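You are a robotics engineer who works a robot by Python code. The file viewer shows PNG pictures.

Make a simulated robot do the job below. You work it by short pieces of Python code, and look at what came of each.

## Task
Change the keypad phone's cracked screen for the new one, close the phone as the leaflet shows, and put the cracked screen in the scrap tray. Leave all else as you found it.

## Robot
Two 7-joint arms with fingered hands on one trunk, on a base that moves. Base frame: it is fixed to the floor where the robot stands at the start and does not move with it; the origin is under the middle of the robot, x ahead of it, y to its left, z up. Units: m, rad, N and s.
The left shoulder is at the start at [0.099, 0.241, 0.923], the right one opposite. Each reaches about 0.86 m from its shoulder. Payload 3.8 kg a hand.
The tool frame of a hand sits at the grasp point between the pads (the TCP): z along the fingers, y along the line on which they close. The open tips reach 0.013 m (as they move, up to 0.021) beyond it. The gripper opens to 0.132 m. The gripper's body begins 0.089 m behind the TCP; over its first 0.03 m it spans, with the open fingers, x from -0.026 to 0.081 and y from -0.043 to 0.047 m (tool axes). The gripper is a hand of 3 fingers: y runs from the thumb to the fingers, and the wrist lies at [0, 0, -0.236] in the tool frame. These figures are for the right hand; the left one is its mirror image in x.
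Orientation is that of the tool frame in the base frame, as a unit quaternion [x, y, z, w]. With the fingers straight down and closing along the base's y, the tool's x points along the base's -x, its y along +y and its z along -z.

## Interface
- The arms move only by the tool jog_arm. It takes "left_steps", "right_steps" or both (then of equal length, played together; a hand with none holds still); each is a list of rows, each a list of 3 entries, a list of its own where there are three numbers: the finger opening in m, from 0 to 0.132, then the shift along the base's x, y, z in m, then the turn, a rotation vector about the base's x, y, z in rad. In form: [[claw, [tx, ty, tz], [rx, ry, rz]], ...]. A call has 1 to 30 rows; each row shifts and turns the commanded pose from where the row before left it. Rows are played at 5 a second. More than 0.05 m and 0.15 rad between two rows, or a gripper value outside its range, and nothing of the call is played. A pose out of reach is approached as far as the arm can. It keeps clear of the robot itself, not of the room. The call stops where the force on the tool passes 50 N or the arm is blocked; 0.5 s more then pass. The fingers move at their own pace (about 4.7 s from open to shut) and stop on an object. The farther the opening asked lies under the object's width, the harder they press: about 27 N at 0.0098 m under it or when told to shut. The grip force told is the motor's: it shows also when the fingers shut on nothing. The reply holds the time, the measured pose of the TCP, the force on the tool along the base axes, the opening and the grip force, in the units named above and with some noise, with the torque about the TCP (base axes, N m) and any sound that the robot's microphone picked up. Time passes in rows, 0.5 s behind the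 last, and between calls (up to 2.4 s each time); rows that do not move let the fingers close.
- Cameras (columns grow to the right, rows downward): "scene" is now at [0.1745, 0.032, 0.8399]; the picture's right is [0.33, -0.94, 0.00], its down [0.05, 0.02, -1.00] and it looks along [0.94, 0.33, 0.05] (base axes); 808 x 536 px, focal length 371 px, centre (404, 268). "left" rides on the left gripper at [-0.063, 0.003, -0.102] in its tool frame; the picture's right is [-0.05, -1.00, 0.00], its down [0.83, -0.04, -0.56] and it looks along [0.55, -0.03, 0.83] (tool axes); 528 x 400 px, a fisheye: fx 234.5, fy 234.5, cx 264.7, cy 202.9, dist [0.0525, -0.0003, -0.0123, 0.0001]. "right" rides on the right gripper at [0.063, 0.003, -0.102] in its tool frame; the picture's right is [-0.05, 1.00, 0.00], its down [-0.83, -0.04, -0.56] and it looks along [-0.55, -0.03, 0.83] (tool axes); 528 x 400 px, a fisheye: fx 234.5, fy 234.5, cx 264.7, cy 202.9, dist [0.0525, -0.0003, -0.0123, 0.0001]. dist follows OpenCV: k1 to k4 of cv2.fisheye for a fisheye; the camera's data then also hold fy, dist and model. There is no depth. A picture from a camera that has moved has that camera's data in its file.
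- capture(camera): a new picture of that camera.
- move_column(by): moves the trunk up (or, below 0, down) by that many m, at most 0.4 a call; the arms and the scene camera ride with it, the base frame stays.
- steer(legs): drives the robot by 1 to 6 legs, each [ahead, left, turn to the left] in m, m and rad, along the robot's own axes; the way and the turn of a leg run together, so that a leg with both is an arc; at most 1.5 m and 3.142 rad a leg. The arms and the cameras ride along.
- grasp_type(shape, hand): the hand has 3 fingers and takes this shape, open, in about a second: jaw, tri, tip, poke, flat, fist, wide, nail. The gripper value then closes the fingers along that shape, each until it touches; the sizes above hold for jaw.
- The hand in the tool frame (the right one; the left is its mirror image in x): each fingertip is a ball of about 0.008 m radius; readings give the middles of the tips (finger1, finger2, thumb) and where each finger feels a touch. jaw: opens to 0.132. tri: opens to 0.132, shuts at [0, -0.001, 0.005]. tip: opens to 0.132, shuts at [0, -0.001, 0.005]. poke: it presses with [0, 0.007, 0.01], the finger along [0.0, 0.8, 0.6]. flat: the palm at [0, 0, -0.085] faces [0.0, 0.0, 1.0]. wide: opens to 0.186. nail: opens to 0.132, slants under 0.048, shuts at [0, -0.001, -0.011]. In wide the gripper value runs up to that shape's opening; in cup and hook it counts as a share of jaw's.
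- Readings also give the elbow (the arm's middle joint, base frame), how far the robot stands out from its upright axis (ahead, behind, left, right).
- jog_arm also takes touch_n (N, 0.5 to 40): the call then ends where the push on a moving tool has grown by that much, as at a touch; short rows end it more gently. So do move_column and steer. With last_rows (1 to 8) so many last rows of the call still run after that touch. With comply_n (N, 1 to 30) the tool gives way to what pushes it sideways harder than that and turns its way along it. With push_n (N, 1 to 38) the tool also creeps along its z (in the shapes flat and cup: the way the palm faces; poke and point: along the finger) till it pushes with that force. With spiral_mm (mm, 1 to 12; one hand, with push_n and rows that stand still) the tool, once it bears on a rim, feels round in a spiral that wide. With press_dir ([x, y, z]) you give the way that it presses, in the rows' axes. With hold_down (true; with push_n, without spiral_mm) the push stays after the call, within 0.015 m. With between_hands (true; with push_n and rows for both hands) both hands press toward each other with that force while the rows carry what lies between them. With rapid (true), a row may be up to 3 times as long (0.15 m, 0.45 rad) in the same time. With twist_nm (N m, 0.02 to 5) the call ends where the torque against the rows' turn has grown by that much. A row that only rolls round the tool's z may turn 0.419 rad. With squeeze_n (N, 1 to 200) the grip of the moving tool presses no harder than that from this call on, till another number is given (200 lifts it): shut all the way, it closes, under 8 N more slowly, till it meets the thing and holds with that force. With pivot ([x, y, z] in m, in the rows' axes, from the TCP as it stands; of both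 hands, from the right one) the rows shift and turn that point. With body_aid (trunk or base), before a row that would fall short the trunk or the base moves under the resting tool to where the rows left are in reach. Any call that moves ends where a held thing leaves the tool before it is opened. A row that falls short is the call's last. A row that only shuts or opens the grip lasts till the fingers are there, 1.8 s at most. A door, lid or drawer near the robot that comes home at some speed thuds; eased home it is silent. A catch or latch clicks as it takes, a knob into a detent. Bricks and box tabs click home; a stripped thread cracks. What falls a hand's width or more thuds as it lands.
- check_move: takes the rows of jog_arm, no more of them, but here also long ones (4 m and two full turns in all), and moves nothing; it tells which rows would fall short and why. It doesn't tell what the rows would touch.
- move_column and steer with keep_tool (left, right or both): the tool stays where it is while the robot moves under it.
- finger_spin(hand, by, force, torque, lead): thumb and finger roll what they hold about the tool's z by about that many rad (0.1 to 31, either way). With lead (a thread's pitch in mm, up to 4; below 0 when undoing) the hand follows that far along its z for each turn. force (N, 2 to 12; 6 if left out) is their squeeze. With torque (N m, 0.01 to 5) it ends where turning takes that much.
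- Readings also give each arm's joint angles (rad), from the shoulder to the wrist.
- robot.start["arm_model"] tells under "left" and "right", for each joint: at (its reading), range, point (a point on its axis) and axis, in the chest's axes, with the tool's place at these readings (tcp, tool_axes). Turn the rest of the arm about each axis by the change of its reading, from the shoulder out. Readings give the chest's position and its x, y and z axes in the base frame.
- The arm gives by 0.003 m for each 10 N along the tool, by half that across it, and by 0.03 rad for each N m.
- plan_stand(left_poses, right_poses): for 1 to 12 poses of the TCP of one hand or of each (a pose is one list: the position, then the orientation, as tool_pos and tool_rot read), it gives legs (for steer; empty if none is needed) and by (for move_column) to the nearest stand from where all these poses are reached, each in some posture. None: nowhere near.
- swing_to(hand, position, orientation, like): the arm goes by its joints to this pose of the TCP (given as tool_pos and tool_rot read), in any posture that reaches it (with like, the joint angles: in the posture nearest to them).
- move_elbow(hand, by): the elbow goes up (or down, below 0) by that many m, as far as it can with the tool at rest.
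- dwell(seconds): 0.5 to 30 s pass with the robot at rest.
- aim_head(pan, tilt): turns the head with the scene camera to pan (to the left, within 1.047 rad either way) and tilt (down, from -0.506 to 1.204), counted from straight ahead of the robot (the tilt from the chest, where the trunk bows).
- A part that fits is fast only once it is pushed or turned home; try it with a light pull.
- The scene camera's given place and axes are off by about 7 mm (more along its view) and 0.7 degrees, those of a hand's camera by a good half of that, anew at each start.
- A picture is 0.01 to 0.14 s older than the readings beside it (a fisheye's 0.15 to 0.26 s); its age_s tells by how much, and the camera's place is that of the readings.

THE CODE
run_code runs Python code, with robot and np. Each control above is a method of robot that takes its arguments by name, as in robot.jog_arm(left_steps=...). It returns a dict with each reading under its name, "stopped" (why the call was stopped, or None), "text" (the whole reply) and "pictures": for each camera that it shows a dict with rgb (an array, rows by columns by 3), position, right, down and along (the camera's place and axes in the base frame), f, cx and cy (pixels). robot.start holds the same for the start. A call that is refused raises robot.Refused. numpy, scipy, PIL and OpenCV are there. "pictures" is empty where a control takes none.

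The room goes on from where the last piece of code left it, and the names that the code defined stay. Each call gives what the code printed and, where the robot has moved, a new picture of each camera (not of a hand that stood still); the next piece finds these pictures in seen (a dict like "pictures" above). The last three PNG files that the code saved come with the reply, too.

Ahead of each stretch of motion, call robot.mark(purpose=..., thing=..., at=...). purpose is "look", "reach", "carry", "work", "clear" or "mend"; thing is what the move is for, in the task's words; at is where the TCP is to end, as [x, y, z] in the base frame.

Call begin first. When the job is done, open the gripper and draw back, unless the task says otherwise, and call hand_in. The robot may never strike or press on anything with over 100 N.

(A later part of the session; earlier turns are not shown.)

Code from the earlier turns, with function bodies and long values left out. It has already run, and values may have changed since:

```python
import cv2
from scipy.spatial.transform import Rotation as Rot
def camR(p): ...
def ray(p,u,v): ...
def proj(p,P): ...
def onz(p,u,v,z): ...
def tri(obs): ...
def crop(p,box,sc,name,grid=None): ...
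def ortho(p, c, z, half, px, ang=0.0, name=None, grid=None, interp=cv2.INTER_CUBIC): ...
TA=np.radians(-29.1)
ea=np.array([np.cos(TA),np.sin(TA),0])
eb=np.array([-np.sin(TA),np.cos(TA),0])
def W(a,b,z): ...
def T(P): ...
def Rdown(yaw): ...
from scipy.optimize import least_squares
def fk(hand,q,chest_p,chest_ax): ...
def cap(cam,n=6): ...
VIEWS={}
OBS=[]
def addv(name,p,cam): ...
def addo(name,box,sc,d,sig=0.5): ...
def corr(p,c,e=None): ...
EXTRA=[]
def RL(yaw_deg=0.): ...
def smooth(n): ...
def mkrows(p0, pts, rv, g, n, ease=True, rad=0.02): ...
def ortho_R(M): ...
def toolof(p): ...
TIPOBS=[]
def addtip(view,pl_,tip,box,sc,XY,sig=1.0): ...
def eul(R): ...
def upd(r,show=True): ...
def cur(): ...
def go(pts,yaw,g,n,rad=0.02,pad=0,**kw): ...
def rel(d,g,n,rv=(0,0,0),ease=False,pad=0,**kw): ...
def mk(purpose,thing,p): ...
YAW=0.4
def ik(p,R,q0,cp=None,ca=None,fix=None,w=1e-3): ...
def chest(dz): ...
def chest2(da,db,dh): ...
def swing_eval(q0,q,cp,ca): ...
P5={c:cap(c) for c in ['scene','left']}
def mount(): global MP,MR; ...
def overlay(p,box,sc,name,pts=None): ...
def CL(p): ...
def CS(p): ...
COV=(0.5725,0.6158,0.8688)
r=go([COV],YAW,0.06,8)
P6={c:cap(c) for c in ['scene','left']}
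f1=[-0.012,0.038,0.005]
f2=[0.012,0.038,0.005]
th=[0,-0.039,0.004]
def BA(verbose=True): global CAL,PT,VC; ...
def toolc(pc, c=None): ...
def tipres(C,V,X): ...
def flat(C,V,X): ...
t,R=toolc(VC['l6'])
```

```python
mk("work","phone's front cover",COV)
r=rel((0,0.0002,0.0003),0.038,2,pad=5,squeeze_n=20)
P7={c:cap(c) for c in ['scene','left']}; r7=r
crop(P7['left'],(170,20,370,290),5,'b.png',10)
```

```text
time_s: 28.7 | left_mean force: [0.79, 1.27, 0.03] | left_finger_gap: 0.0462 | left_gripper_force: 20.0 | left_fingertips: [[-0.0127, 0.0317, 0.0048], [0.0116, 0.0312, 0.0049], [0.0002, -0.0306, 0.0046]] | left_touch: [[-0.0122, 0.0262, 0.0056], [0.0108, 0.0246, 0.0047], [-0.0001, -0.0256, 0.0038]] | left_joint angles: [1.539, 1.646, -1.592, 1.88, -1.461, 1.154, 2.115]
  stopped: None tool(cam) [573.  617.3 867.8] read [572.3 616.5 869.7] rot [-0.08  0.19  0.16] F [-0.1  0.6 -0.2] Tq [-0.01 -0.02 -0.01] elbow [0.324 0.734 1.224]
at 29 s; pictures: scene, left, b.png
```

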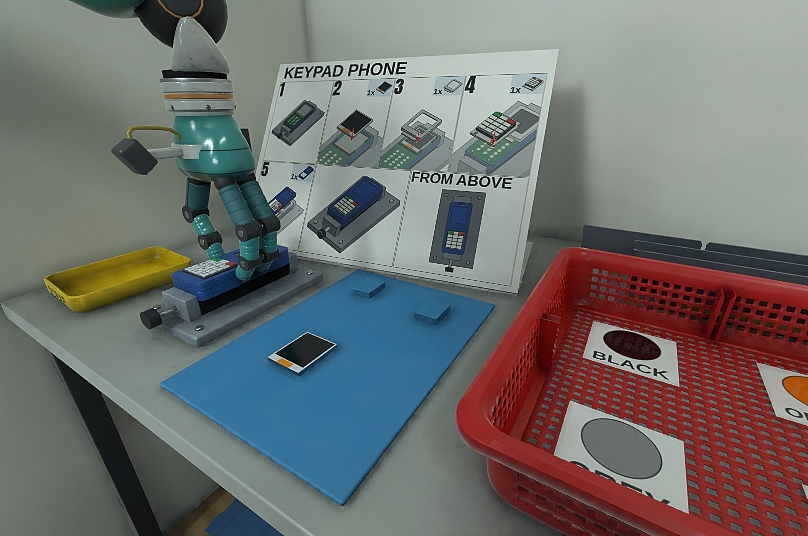

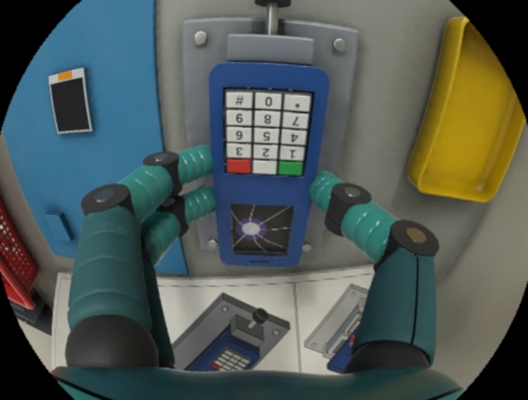

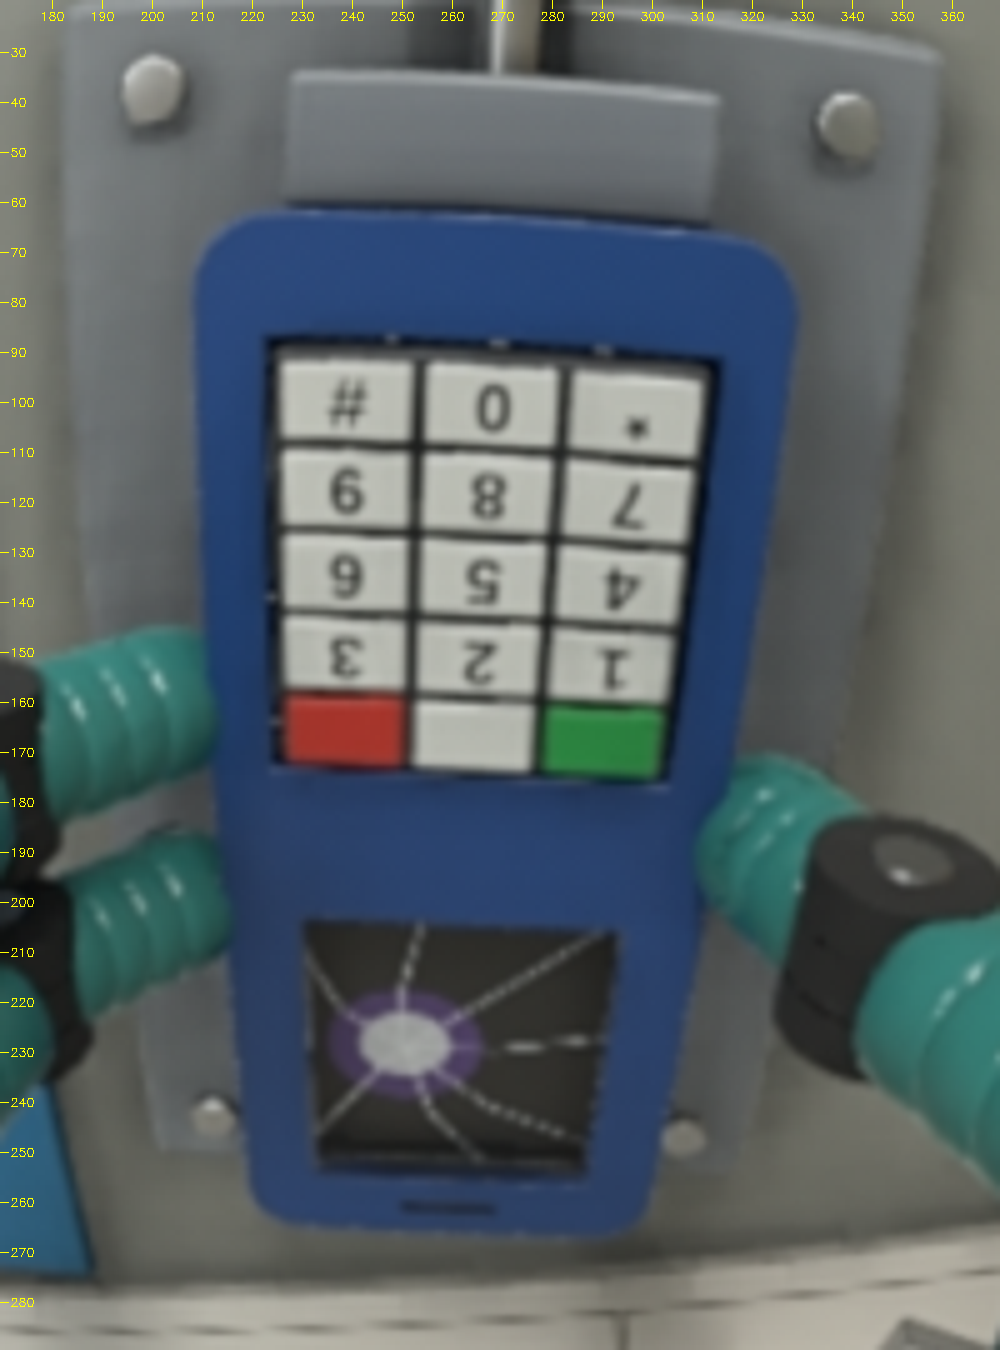

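```python
mk("work","phone's front cover",(COV[0],COV[1],COV[2]+0.006))
r=rel((0,0,0.006),0.038,6,pad=2)
P8={c:cap(c) for c in ['scene','left']}; r8=r
crop(P8['scene'],(160,220,300,320),10,'a.png',10)
crop(P8['left'],(170,20,370,290),5,'b.png',10)
```

```text
time_s: 30.4 | left_mean force: [0.13, 0.04, 0.29] | left_finger_gap: 0.0461 | left_gripper_force: 20.3 | left_fingertips: [[-0.0127, 0.0317, 0.0048], [0.0116, 0.0312, 0.0049], [0.0002, -0.0306, 0.0046]] | left_touch: [[-0.0123, 0.0264, 0.0051], [0.011, 0.0262, 0.0044], [-0.0006, -0.0252, 0.0044]] | left_joint angles: [1.548, 1.651, -1.585, 1.881, -1.454, 1.168, 2.114] | heard: pop
  stopped: None tool(cam) [573.8 615.8 875.2] read [573.4 616.  875.6] rot [-0.16  0.18  0.11] F [-0.6 -0.7 -0.6] Tq [-0.05  0.02  0.02] elbow [0.325 0.733 1.224]
at 30 s; pictures: scene, left, a.png, b.png
```

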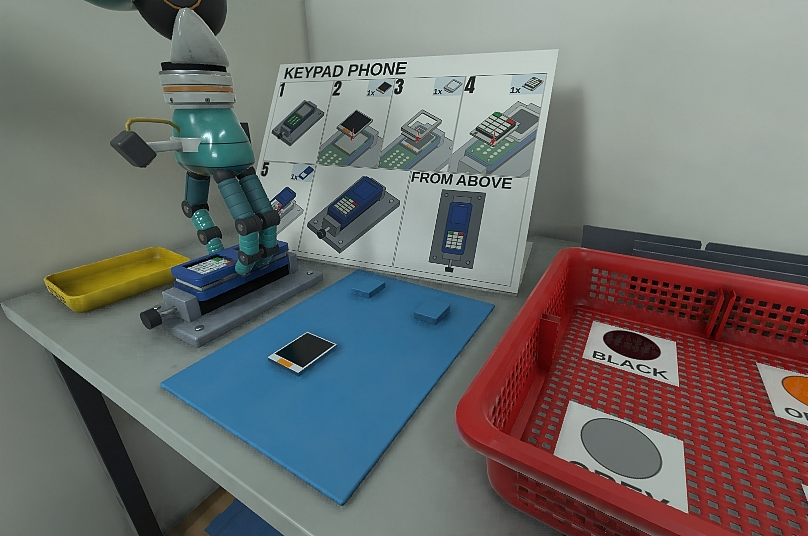

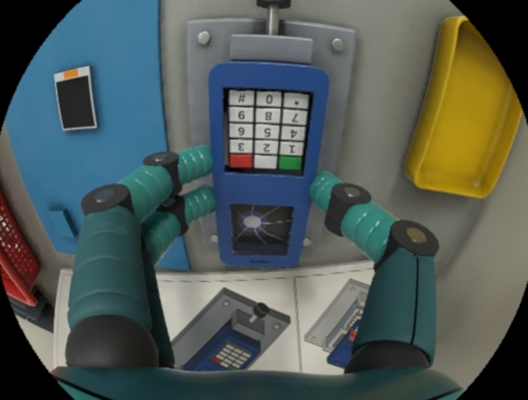

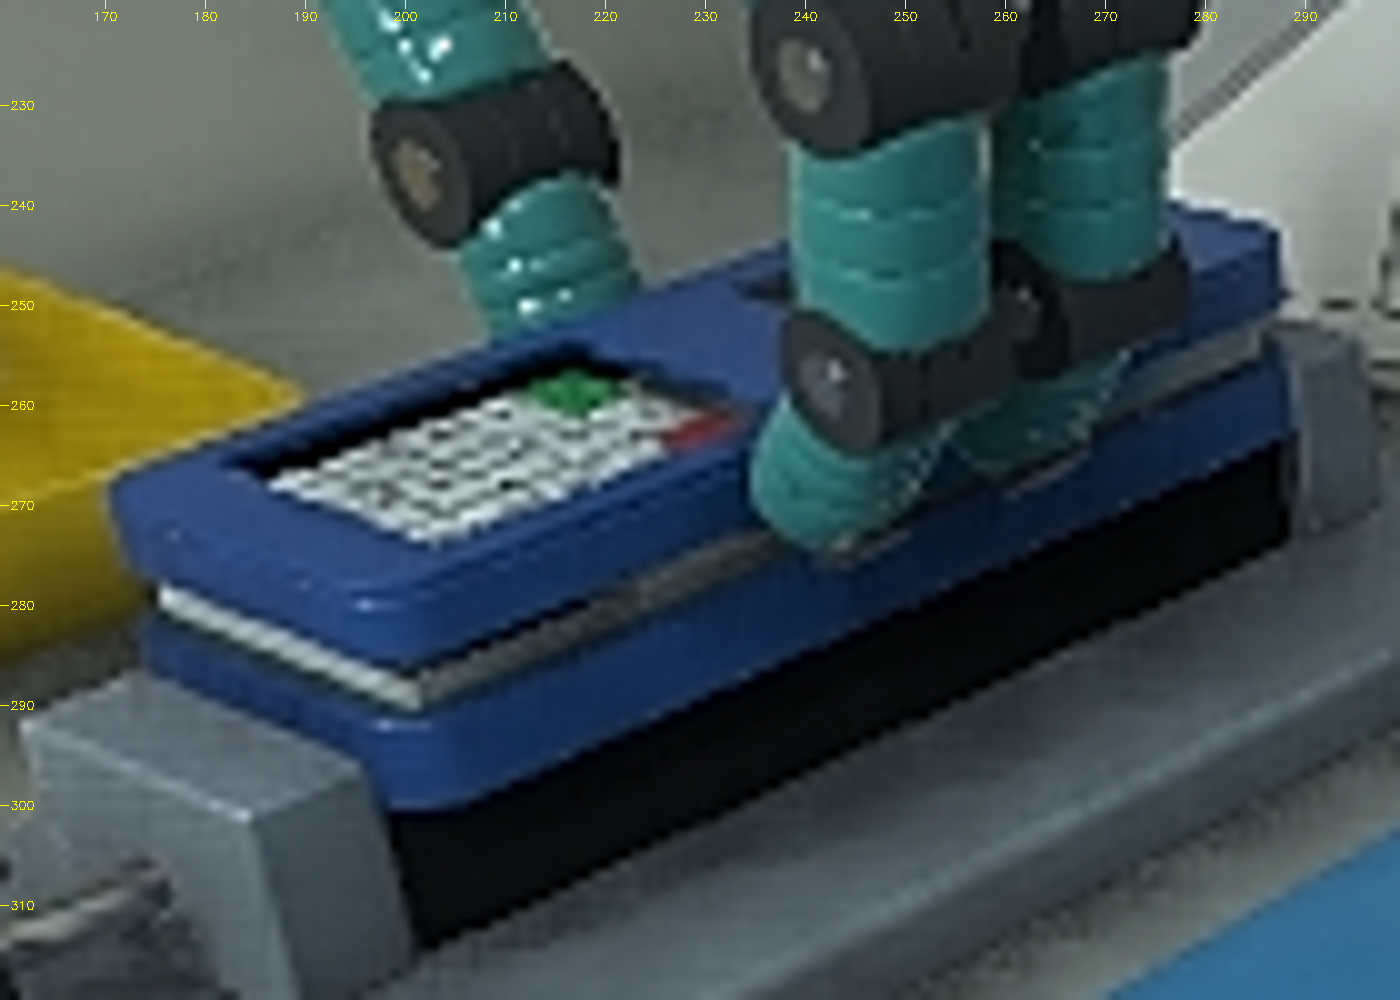

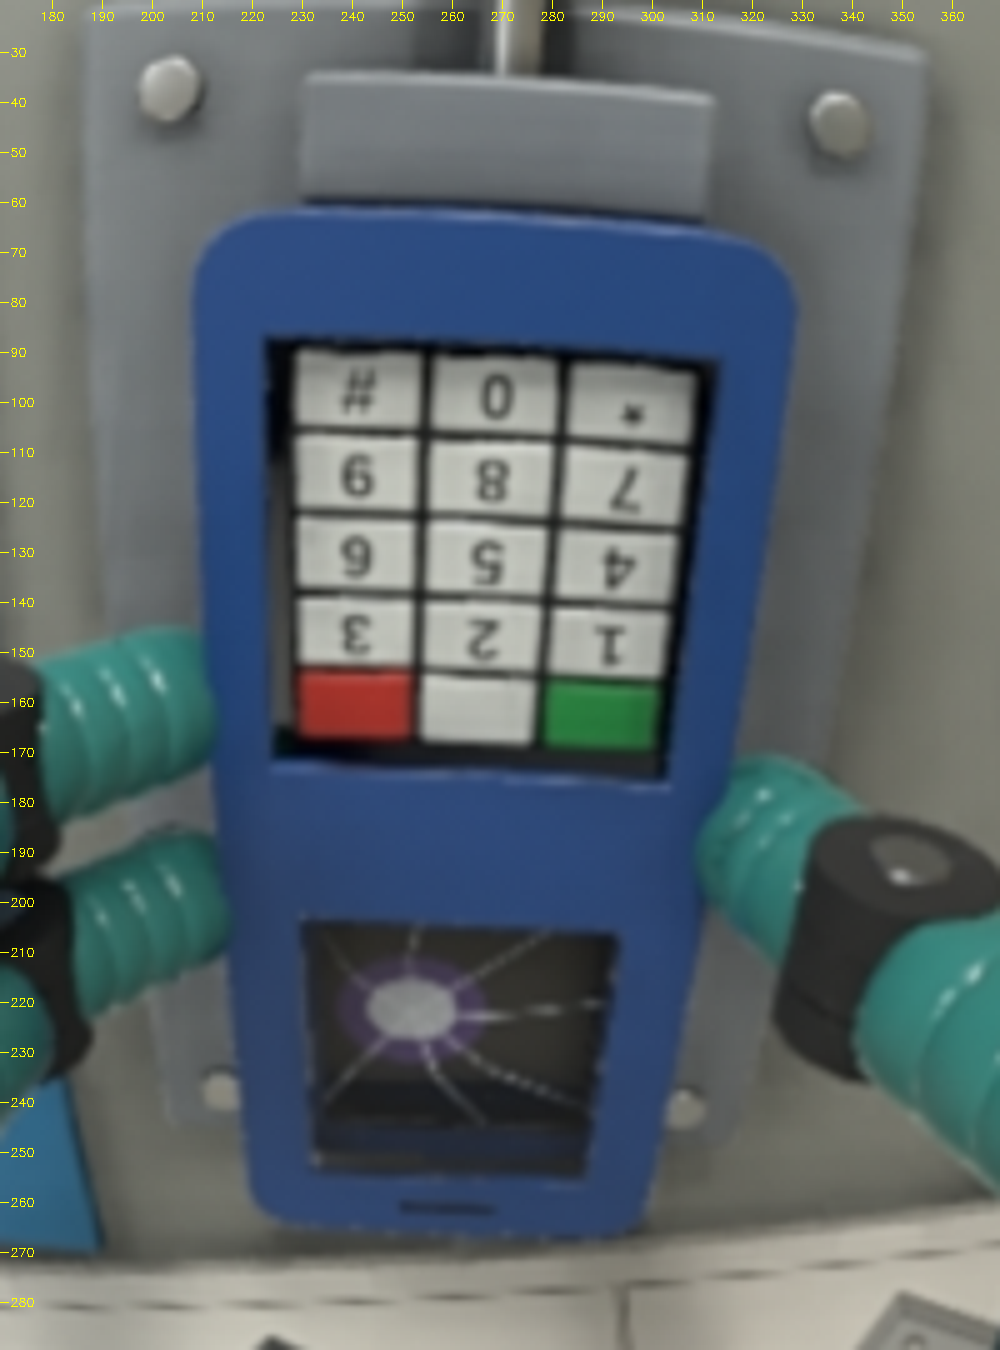

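```python
def redmask(p):
    a=p['rgb'].astype(int); return (a[...,0]>a[...,1]*1.9+10)&(a[...,0]>a[...,2]*1.9+10)
for z in [0.88,0.89,0.90,0.91]:
    out=[]
    for v in ['s2','s5','r2','l2','l6']:
        m=redmask(VC[v]); o=[]
        for a in [0.50,0.56,0.66]:
            bs=np.arange(0.42,0.2,-0.0005); uv=np.round(proj(VC[v],np.array([W(a,b,z) for b in bs]))).astype(int)
            ok=[0<=u<m.shape[1] and 0<=w<m.shape[0] and m[w,u] for u,w in uv]
            o.append(round(bs[np.argmax(ok)]*1000))
        out.append((v,o))
    print(z,out)
# knuckle of finger 1
k,e=tri([(CS(P6['scene']),160+82.6-.5,220+12.4-.5),(CL(P6['left']),93,195)]); print(T(k),e)
t,R=cur()
print(robot.check_move(left_steps=mkrows(t,[W(0.573,0.616,0.90),W(0.545,0.398,0.90),W(0.545,0.398,0.837)],[0,0,0],0.038,16))['text'])
```

```text
0.88 [('s2', [310, 310, 310]), ('s5', [310, 309, 308]), ('r2', [310, 308, 308]), ('l2', [331, 335, 336]), ('l6', [420, 420, 411])]
0.89 [('s2', [313, 313, 312]), ('s5', [306, 305, 304]), ('r2', [310, 309, 310]), ('l2', [339, 344, 346]), ('l6', [420, 420, 415])]
0.9 [('s2', [316, 316, 315]), ('s5', [302, 301, 301]), ('r2', [311, 311, 310]), ('l2', [347, 353, 352]), ('l6', [420, 420, 418])]
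0.91 [('s2', [319, 318, 318]), ('s5', [297, 297, 296]), ('r2', [311, 312, 311]), ('l2', [356, 362, 362]), ('l6', [420, 420, 420])]
[0.552  0.5609 0.9157] [array([-0.2,  0.2]), array([-0.3,  0.8])]
every row is in reach
left fingertips at the last pose, as now bent (base frame): [[0.644, 0.062, 0.833], [0.665, 0.05, 0.833], [0.684, 0.11, 0.833]]
at 30 s; pictures: scene
```

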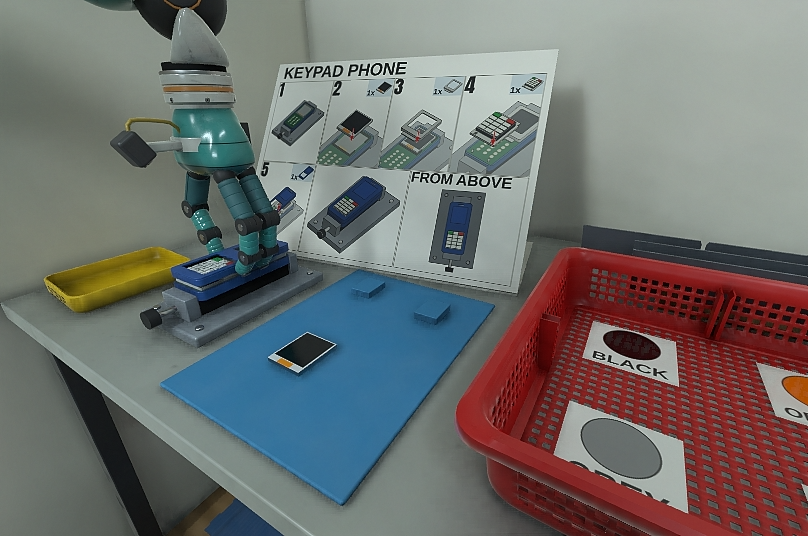

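```python
CM=(0.545,0.395,0.836)
mk("carry","phone's front cover",CM)
r=go([(0.573,0.616,0.90),(0.545,0.395,0.895),(0.545,0.395,0.842)],YAW,0.038,20,rad=0.03)
P9={c:cap(c,3) for c in ['scene','left']}
r=rel((0,0,-0.010),0.038,10,touch_n=1.5)
P10={c:cap(c) for c in ['scene','left']}; r10=r
crop(P10['scene'],(160,220,300,320),10,'a.png',10)
crop(P10['scene'],(300,310,470,450),8,'b.png',10)
```

```text
time_s: 34.9 | left_finger_gap: 0.0461 | left_gripper_force: 19.2 | left_fingertips: [[-0.0127, 0.0317, 0.0048], [0.0116, 0.0312, 0.0049], [0.0002, -0.0306, 0.0046]] | left_touch: [[-0.012, 0.026, 0.0047], [0.0106, 0.0268, 0.0052], [0.0002, -0.0255, 0.004]] | left_joint angles: [1.623, 1.187, -1.588, 2.129, -1.689, 1.215, 2.889]
  stopped: None tool(cam) [545.3 394.9 840.7] read [544.8 394.9 841.9] rot [0.1  0.06 0.41] F [-0.5 -0.2 -1.1] Tq [-0.01  0.02  0.02] elbow [0.443 0.657 1.184]
time_s: 36.6 | left_finger_gap: 0.0461 | left_gripper_force: 19.9 | left_fingertips: [[-0.0127, 0.0317, 0.0048], [0.0116, 0.0312, 0.0049], [0.0002, -0.0306, 0.0046]] | left_touch: [[-0.0122, 0.0267, 0.0048], [0.0109, 0.0254, 0.0054], [-0.0003, -0.0252, 0.0042]] | left_joint angles: [1.616, 1.183, -1.59, 2.126, -1.698, 1.21, 2.889] | stopped in row 6 (left hand): the force on the tool changed by as much as was asked; the commanded pose now lies on the row's line, as far along as the tool got
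  stopped: stopped in row 6 (left hand): the force on the tool changed by as much as was asked; the commanded pose now lies on the row's line, as far along as the tool got tool(cam) [544.7 395.  838.1] read [545.2 395.  838.3] rot [0.04 0.09 0.48] F [0.1 0.2 0.7] Tq [0.01 0.04 0.  ] elbow [0.445 0.656 1.18 ]
at 37 s; pictures: scene, left, a.png, b.png
```

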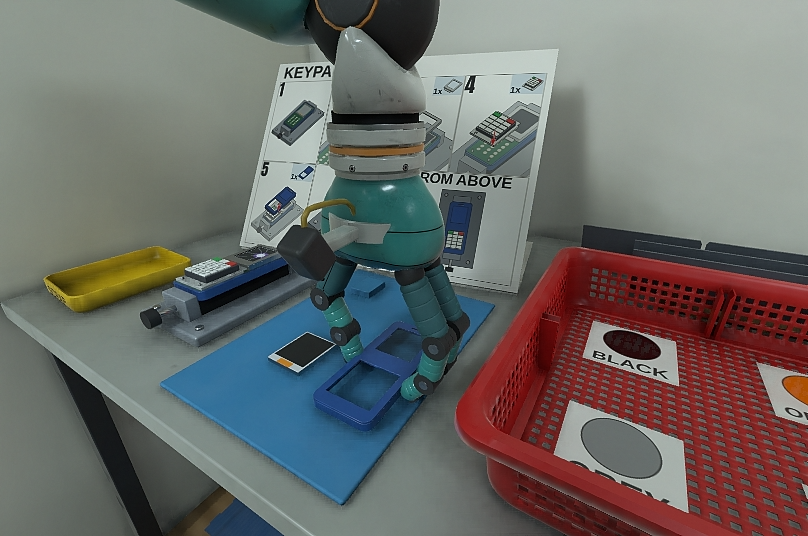

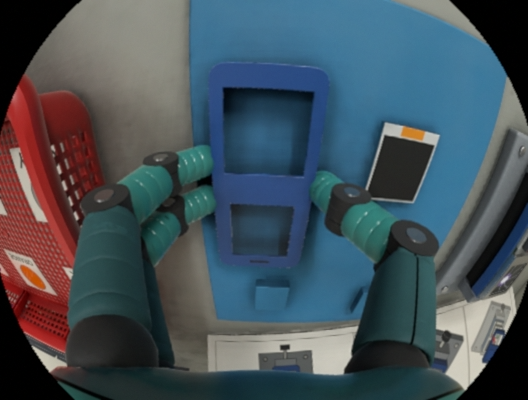

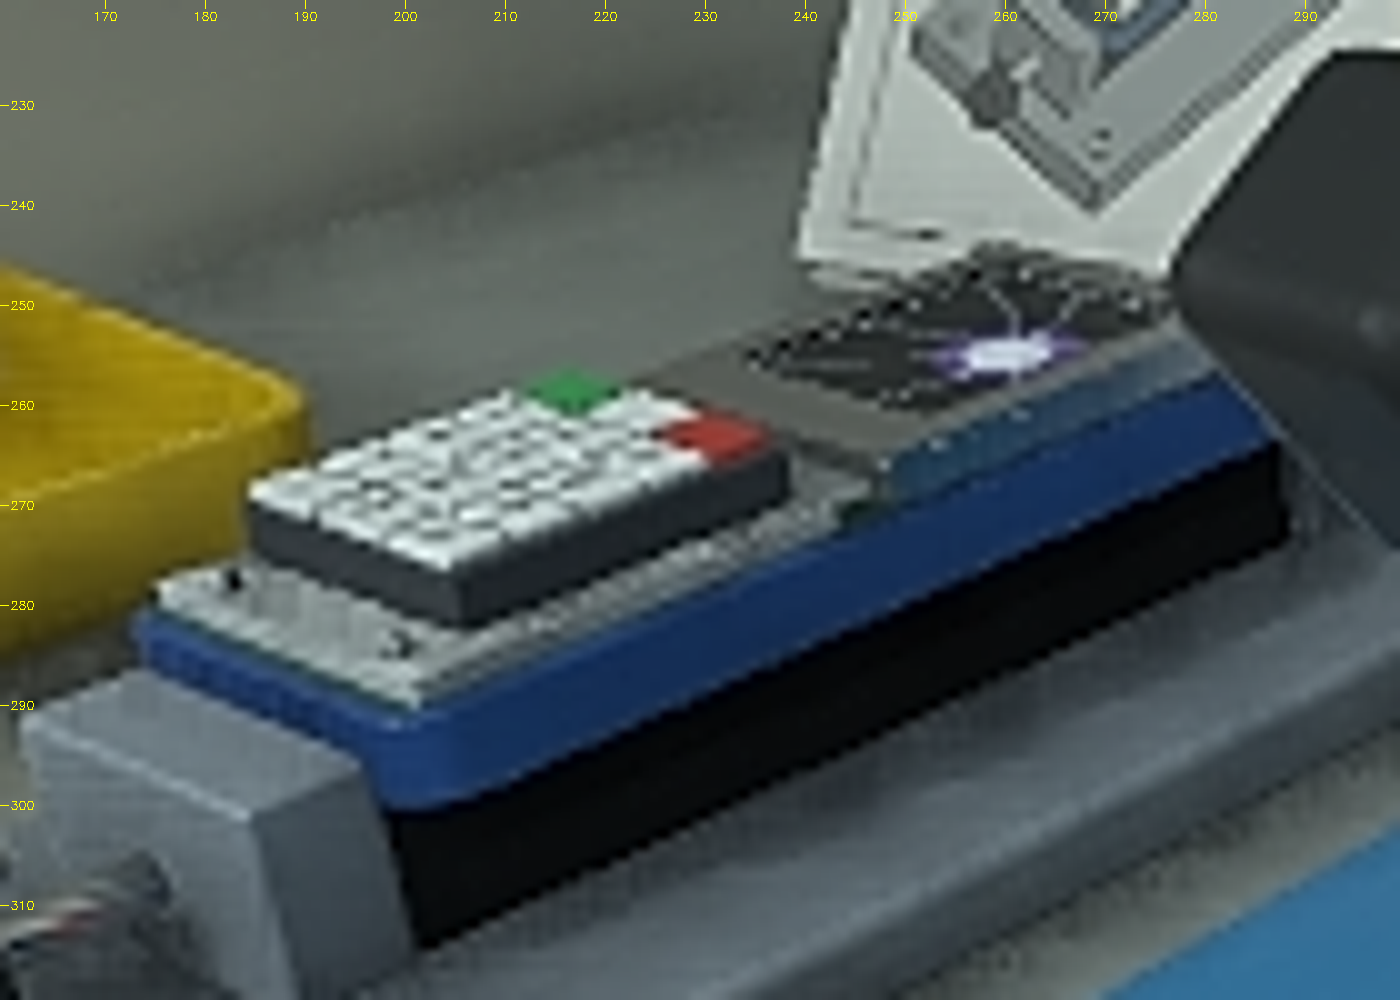

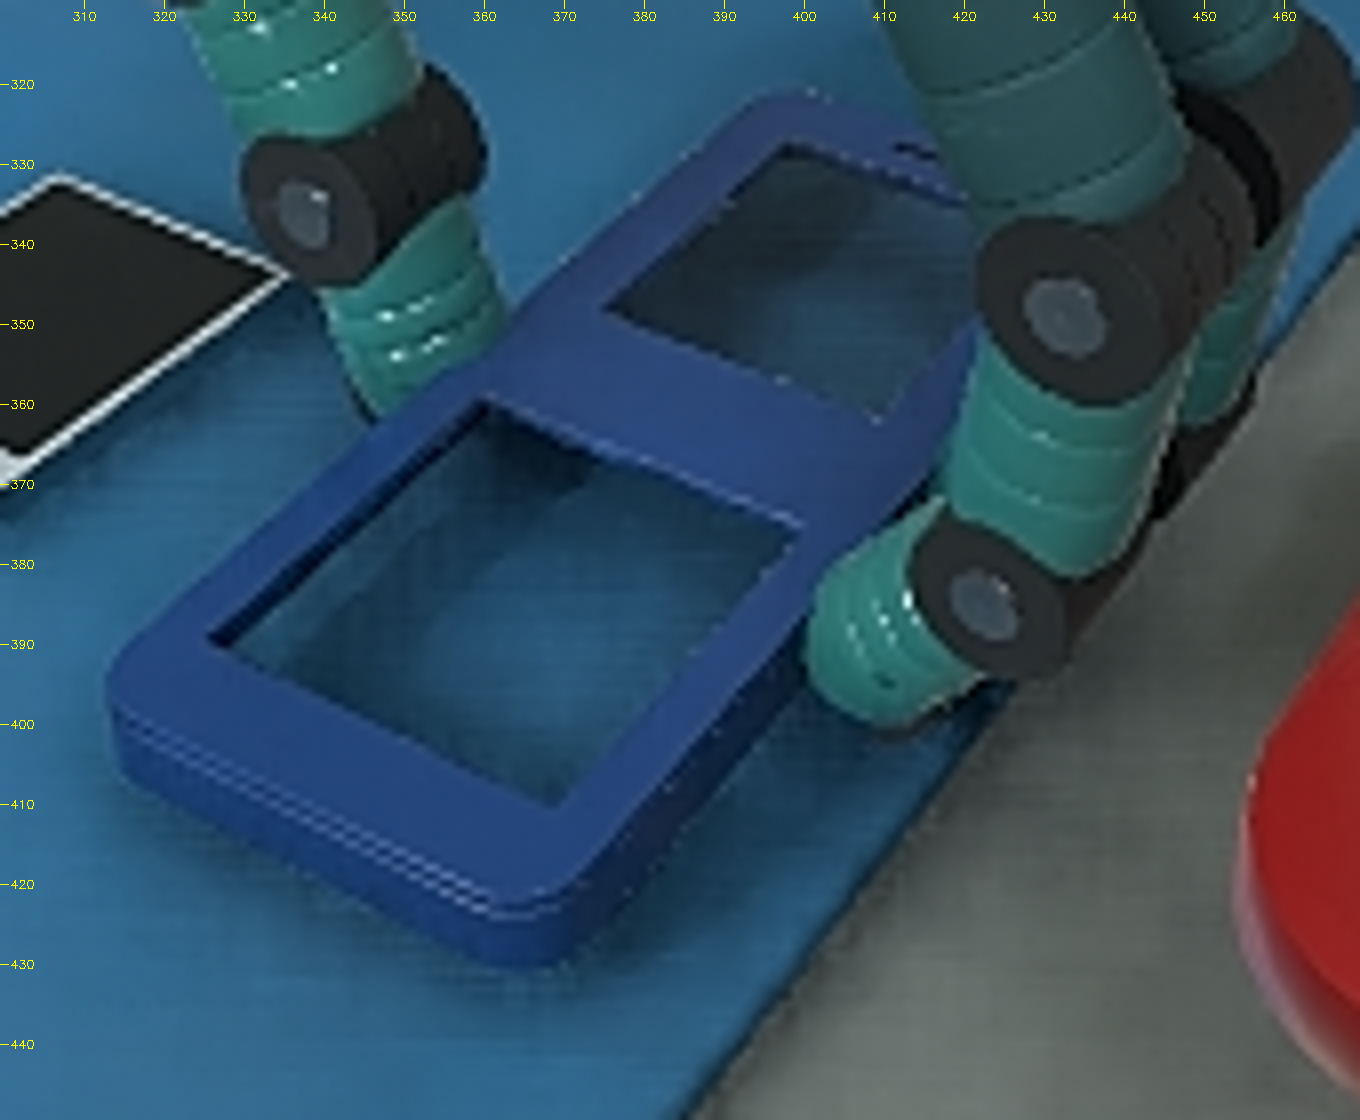

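```python
mk("clear","phone's front cover",(CM[0],CM[1],0.838))
r=rel((0,0,0),0.056,1,pad=1)
P11={c:cap(c) for c in ['scene','left']}; r11=r
crop(P11['scene'],(300,310,470,450),8,'b.png',10)
KH=(0.5445,0.6163,0.90)
mk("reach","keypad",KH)
r=go([(0.545,0.395,0.90),(0.5445,0.55,0.905),KH],YAW,0.056,16,rad=0.035)
P12={c:cap(c) for c in ['scene','left']}; r12=r
overlay(CL(P12['left']),(185,20,355,260),6,'a.png')
```

```text
time_s: 37.8 | left_mean force: [0.14, 0.1, 0.66] | left_finger_gap: 0.0548 | left_gripper_force: 0.1 | left_fingertips: [[-0.0125, 0.0346, 0.0051], [0.0113, 0.0353, 0.0045], [0.0002, -0.0362, 0.0038]] | left_joint angles: [1.616, 1.183, -1.59, 2.126, -1.698, 1.21, 2.89]
  stopped: None tool(cam) [544.8 394.9 838.1] read [545.3 394.9 838.3] rot [0.07 0.07 0.46] F [-0.2 -0.   0.3] Tq [0.   0.01 0.01] elbow [0.447 0.658 1.182]
time_s: 41.4 | left_finger_gap: 0.0559 | left_gripper_force: 0.0 | left_fingertips: [[-0.0121, 0.0364, 0.0052], [0.0113, 0.0353, 0.0045], [0.0001, -0.0366, 0.0042]] | left_joint angles: [1.566, 1.766, -1.55, 2.011, -1.447, 1.208, 2.143]
  stopped: None tool(cam) [543.7 615.5 899.4] read [543.2 615.7 899.8] rot [ 0.02 -0.08  0.55] F [-0.1 -0.   0.2] Tq [-0.02  0.04 -0.02] elbow [0.293 0.737 1.241]
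at 41 s; pictures: scene, left, b.png, a.png
```

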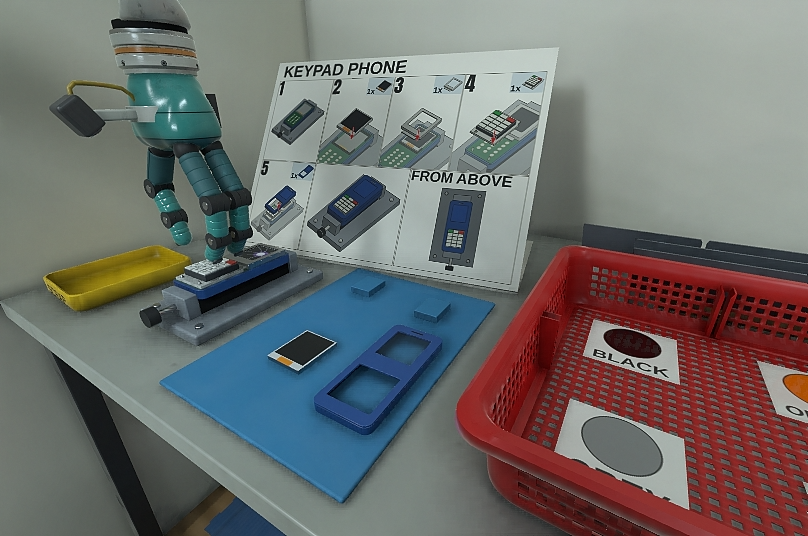

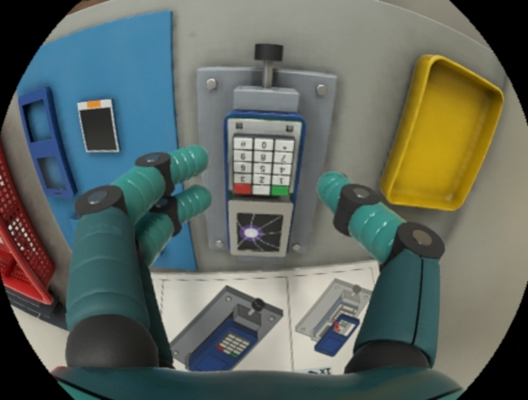

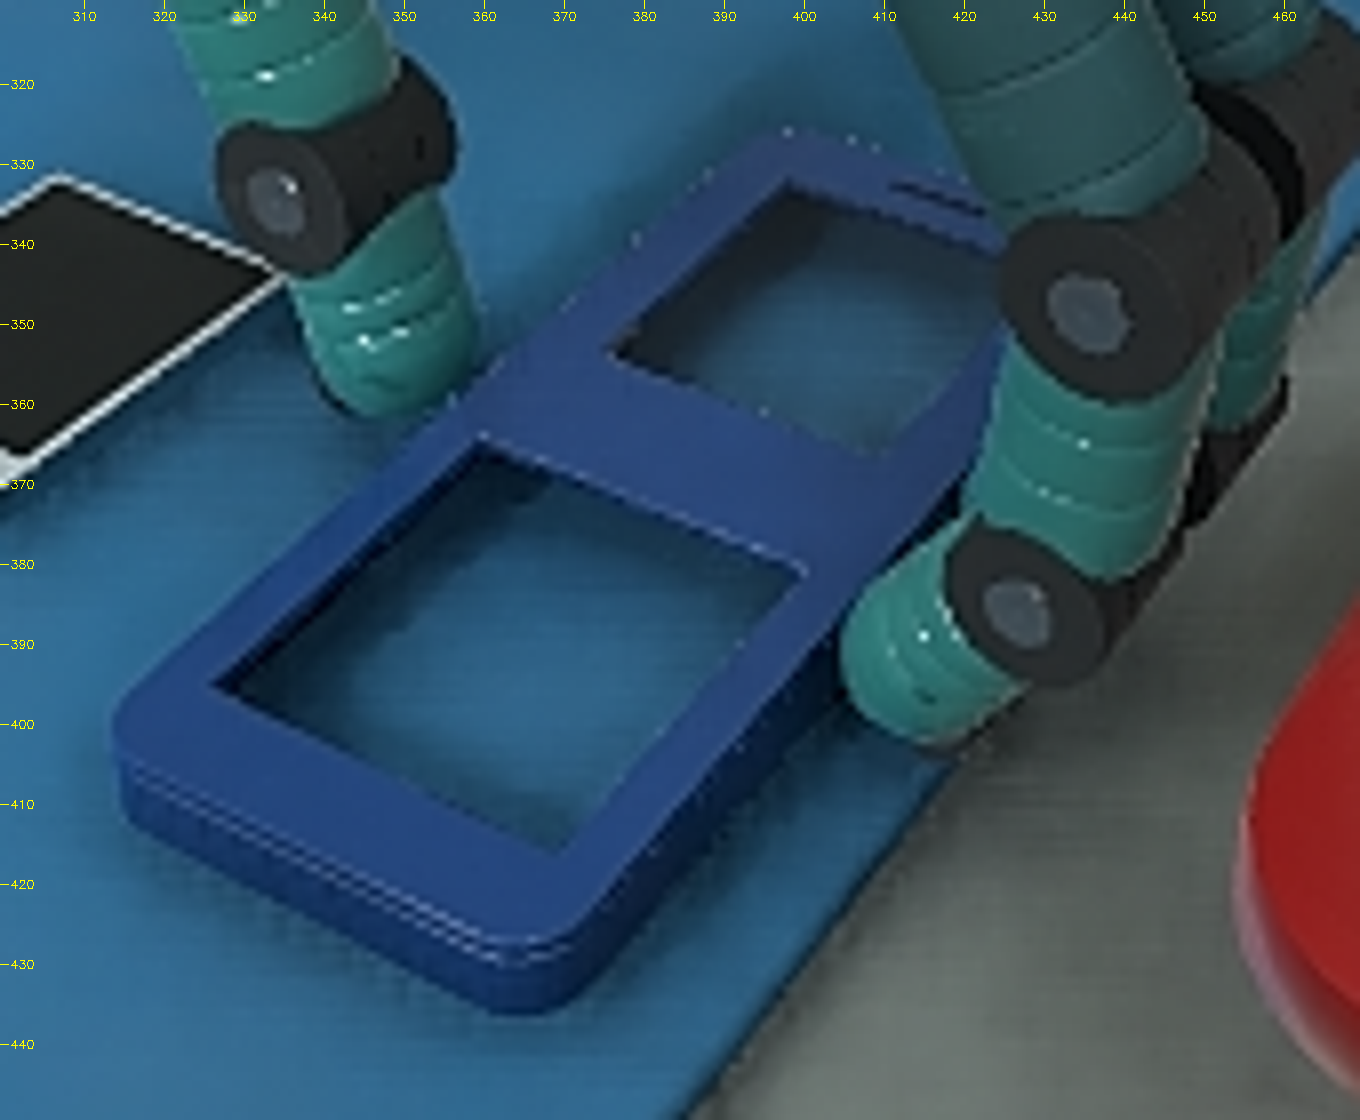

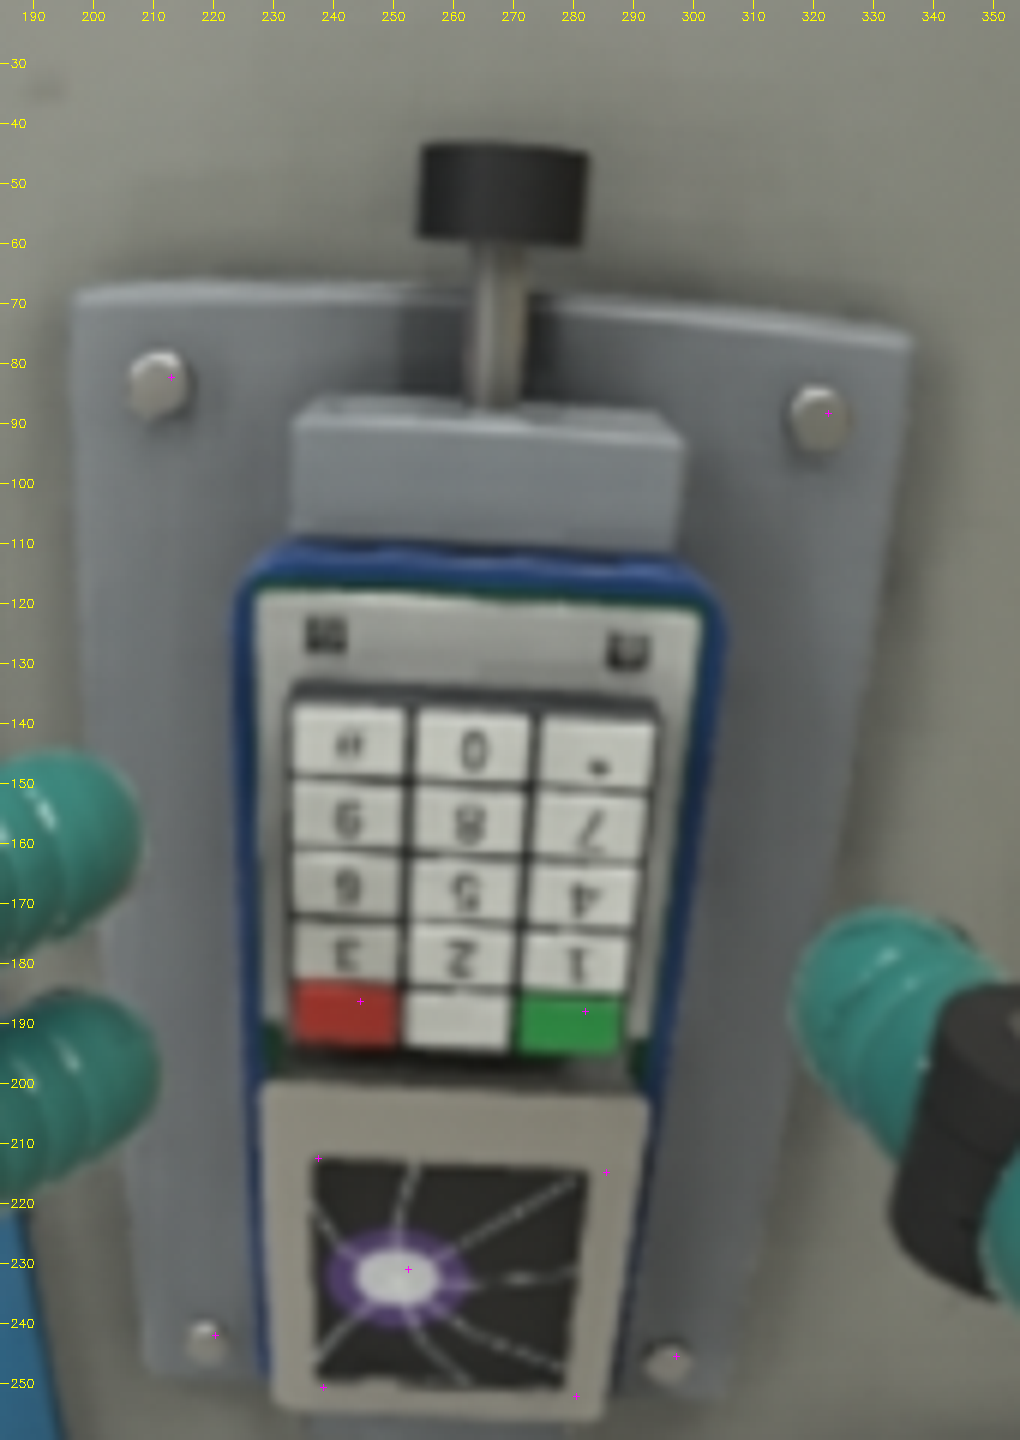

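```python
from scipy.ndimage import map_coordinates, gaussian_filter
def patch(c,ha,hb=None,step=0.0005):
    hb=ha if hb is None else hb
    A,B=np.meshgrid(np.arange(-ha,ha+1e-9,step),np.arange(-hb,hb+1e-9,step))
    return np.asarray(c)+A.reshape(-1,1)*ea+B.reshape(-1,1)*eb
def Wm(a,b,z): return W(a/1000,b/1000,z/1000)
def blur(p,sg):
    a=np.sqrt(p['rgb'].astype(np.float32)+4)
    return cv2.GaussianBlur(a,(0,0),sg) if sg>0 else a
def samp(im,uv): return np.stack([map_coordinates(im[...,k],[uv[:,1],uv[:,0]],order=1,mode='nearest') for k in range(3)],1).astype(float)
def nrm(x):
    x=x-x.mean(0); return x/(np.sqrt((x**2).sum())+1e-9)
def moved(p,d,rv,c):
    R=Rot.from_rotvec(rv).as_matrix(); q=dict(p); q['position']=c+R@(p['position']-c)+d
    q['right'],q['down'],q['along']=(R@camR(p)).T; return q
def align(ref,curp,patches,c,sp=(0.003,0.003,0.002),sr=(0.003,0.003,0.005),sigs=(2.5,1.2,0.7),x0=None,gain=25,show=True):
    # moves camera curp (about point c) so that the patches look as in ref
    x=np.zeros(6) if x0 is None else np.array(x0,float); xp=x.copy(); allp=np.concatenate(patches); idx=np.cumsum([len(q) for q in patches])[:-1]
    w=np.ones(len(patches)); S=np.r_[sp,sr]*1000
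    for sg in sigs:
        A=[nrm(a) for a in np.split(samp(blur(ref,sg),proj(ref,allp)),idx)]; im=blur(curp,sg)
        def parts(x):
            q=moved(curp,Wm(*x[:3]),Wm(*x[3:]),c); return [nrm(b)-a for a,b in zip(A,np.split(samp(im,proj(q,allp)),idx))]
        def f(x): return np.concatenate([gain*wi*d.ravel() for wi,d in zip(w,parts(x))]+[(x-xp)/S])
        for it in range(8):
            r0=f(x); J=np.stack([(f(x+0.1*e)-f(x-0.1*e))/0.2 for e in np.eye(6)],1); dx=-np.linalg.lstsq(J,r0,rcond=None)[0]; x=x+dx
            e=np.array([np.sqrt((d**2).sum()) for d in parts(x)]); w=1/(1+(e/max(0.3,1.2*np.median(e)))**2)
            if np.abs(dx).max()<0.01: break
    if show: print('   align',np.round(x,2),'err',np.round(e,2))
    return moved(curp,Wm(*x[:3]),Wm(*x[3:]),c),x
ortho(VC['l6'],W(0.53,0.616,0),0.8315,0.075,0.00015,TA,'a.png',0.01)
print('jaw NR',T(tri([(VC['l6'],170+295/5-.5,20+74/5-.5),(VC['s2'],280+503/8-.5,235+602/8-.5),(VC['s5'],135+347/7-.5,185+815/7-.5)])[0]))
print('jaw NL',T(tri([(VC['l6'],170+722/5-.5,20+96/5-.5),(VC['s2'],280+302/8-.5,235+497/8-.5),(VC['s5'],135+188/7-.5,185+752/7-.5)])[0]))
print('plate NR',T(tri([(VC['l5'],195+79/7-.5,20+86/7-.5),(VC['s2'],280+597/8-.5,235+938/8-.5),(VC['s5'],135+428/7-.5,185+1077/7-.5)])[0]))
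print('plate NL',T(tri([(VC['l5'],195+961/7-.5,20+132/7-.5),(VC['s2'],280+103/8-.5,235+625/8-.5)])[0]))
```

```text
jaw NR [0.5015 0.5966 0.8552]
jaw NL [0.5007 0.6354 0.8547]
plate NR [0.4893 0.5671 0.8305]
plate NL [0.4875 0.6642 0.8304]
at 41 s; pictures: a.png
```

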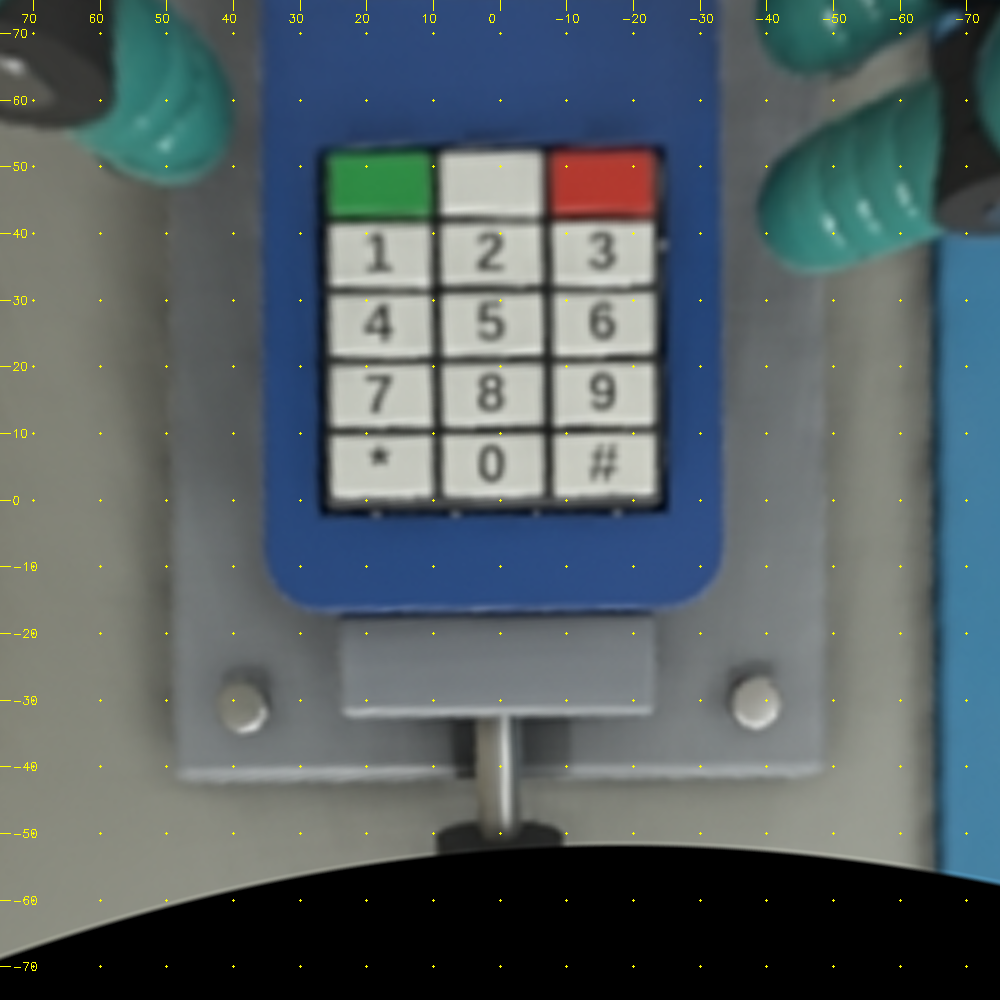

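```python
def pm(a,b,z,ha,hb=None,step=0.5): return patch(Wm(a,b,z),ha/1000,None if hb is None else hb/1000,step/1000)
HOLD=[pm(499,654.1,832.8,6),pm(499.7,578,833,6),pm(489.3,567.3,830.5,5),pm(488,664.2,830.5,5),pm(502.5,596.8,855,3.5),pm(502,635.4,855,3.5),pm(490,545.5,823.8,8,4),pm(525,545.8,823.8,8,4)]
NEWS=[pm(506.5,453.9,827.9,5),pm(507.2,492.5,827.9,5),pm(510,473,827.9,6,10),pm(554,491.4,827.9,5),pm(553,453,827.9,5)]
KEYS=[pm(a,b,870.5,8,7) for a in (536,553) for b in (608,625)]
CRACK=[pm(602.7,610.8,863.9,9)]
PC=Wm(572,616,865)
L12,_=align(VC['l6'],CL(P12['left']),HOLD+NEWS+KEYS+CRACK,PC)
L12b,_=align(VC['l5'],CL(P12['left']),HOLD+NEWS+KEYS+CRACK,PC)
def shw(L):
    t,R=toolc(L); print('   tool',np.round(T(t)*1000,2),np.round(eul(R),2))
shw(L12);shw(L12b)
ortho(L12,Wm(572,616,0),0.862,0.075,0.000125,TA,'a.png',0.01)
ortho(VC['s6']|{'rgb':P10['scene']['rgb']},Wm(572,616,0),0.862,0.075,0.000125,TA,'b.png',0.01);
print(P12['scene']['position'],P6['scene']['position'],P12['scene']['along'],P6['scene']['along'])
```

```text
align [-0.76  1.42 -1.64 -4.26 -3.98 -0.8 ] err [0.2  0.31 0.43 0.42 0.63 0.57 0.31 0.25 0.05 0.13 0.11 0.29 0.24 0.42
 0.38 0.38 0.25 0.17]
   align [-1.06  1.41 -0.96 -5.24 -4.25  0.96] err [0.32 0.28 0.28 0.2  0.67 0.47 0.33 0.19 0.05 0.1  0.08 0.26 0.2  0.33
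 0.31 0.28 0.14 0.11]
   tool [542.82 617.12 897.64] [-0.23 -0.3   0.51]
   tool [542.51 617.1  898.3 ] [-0.28 -0.32  0.61]
[0.4247 0.0528 1.0309] [0.425  0.0527 1.0327] [ 0.9117  0.0374 -0.4091] [ 0.9117  0.0374 -0.4092]
at 41 s; pictures: a.png, b.png
```

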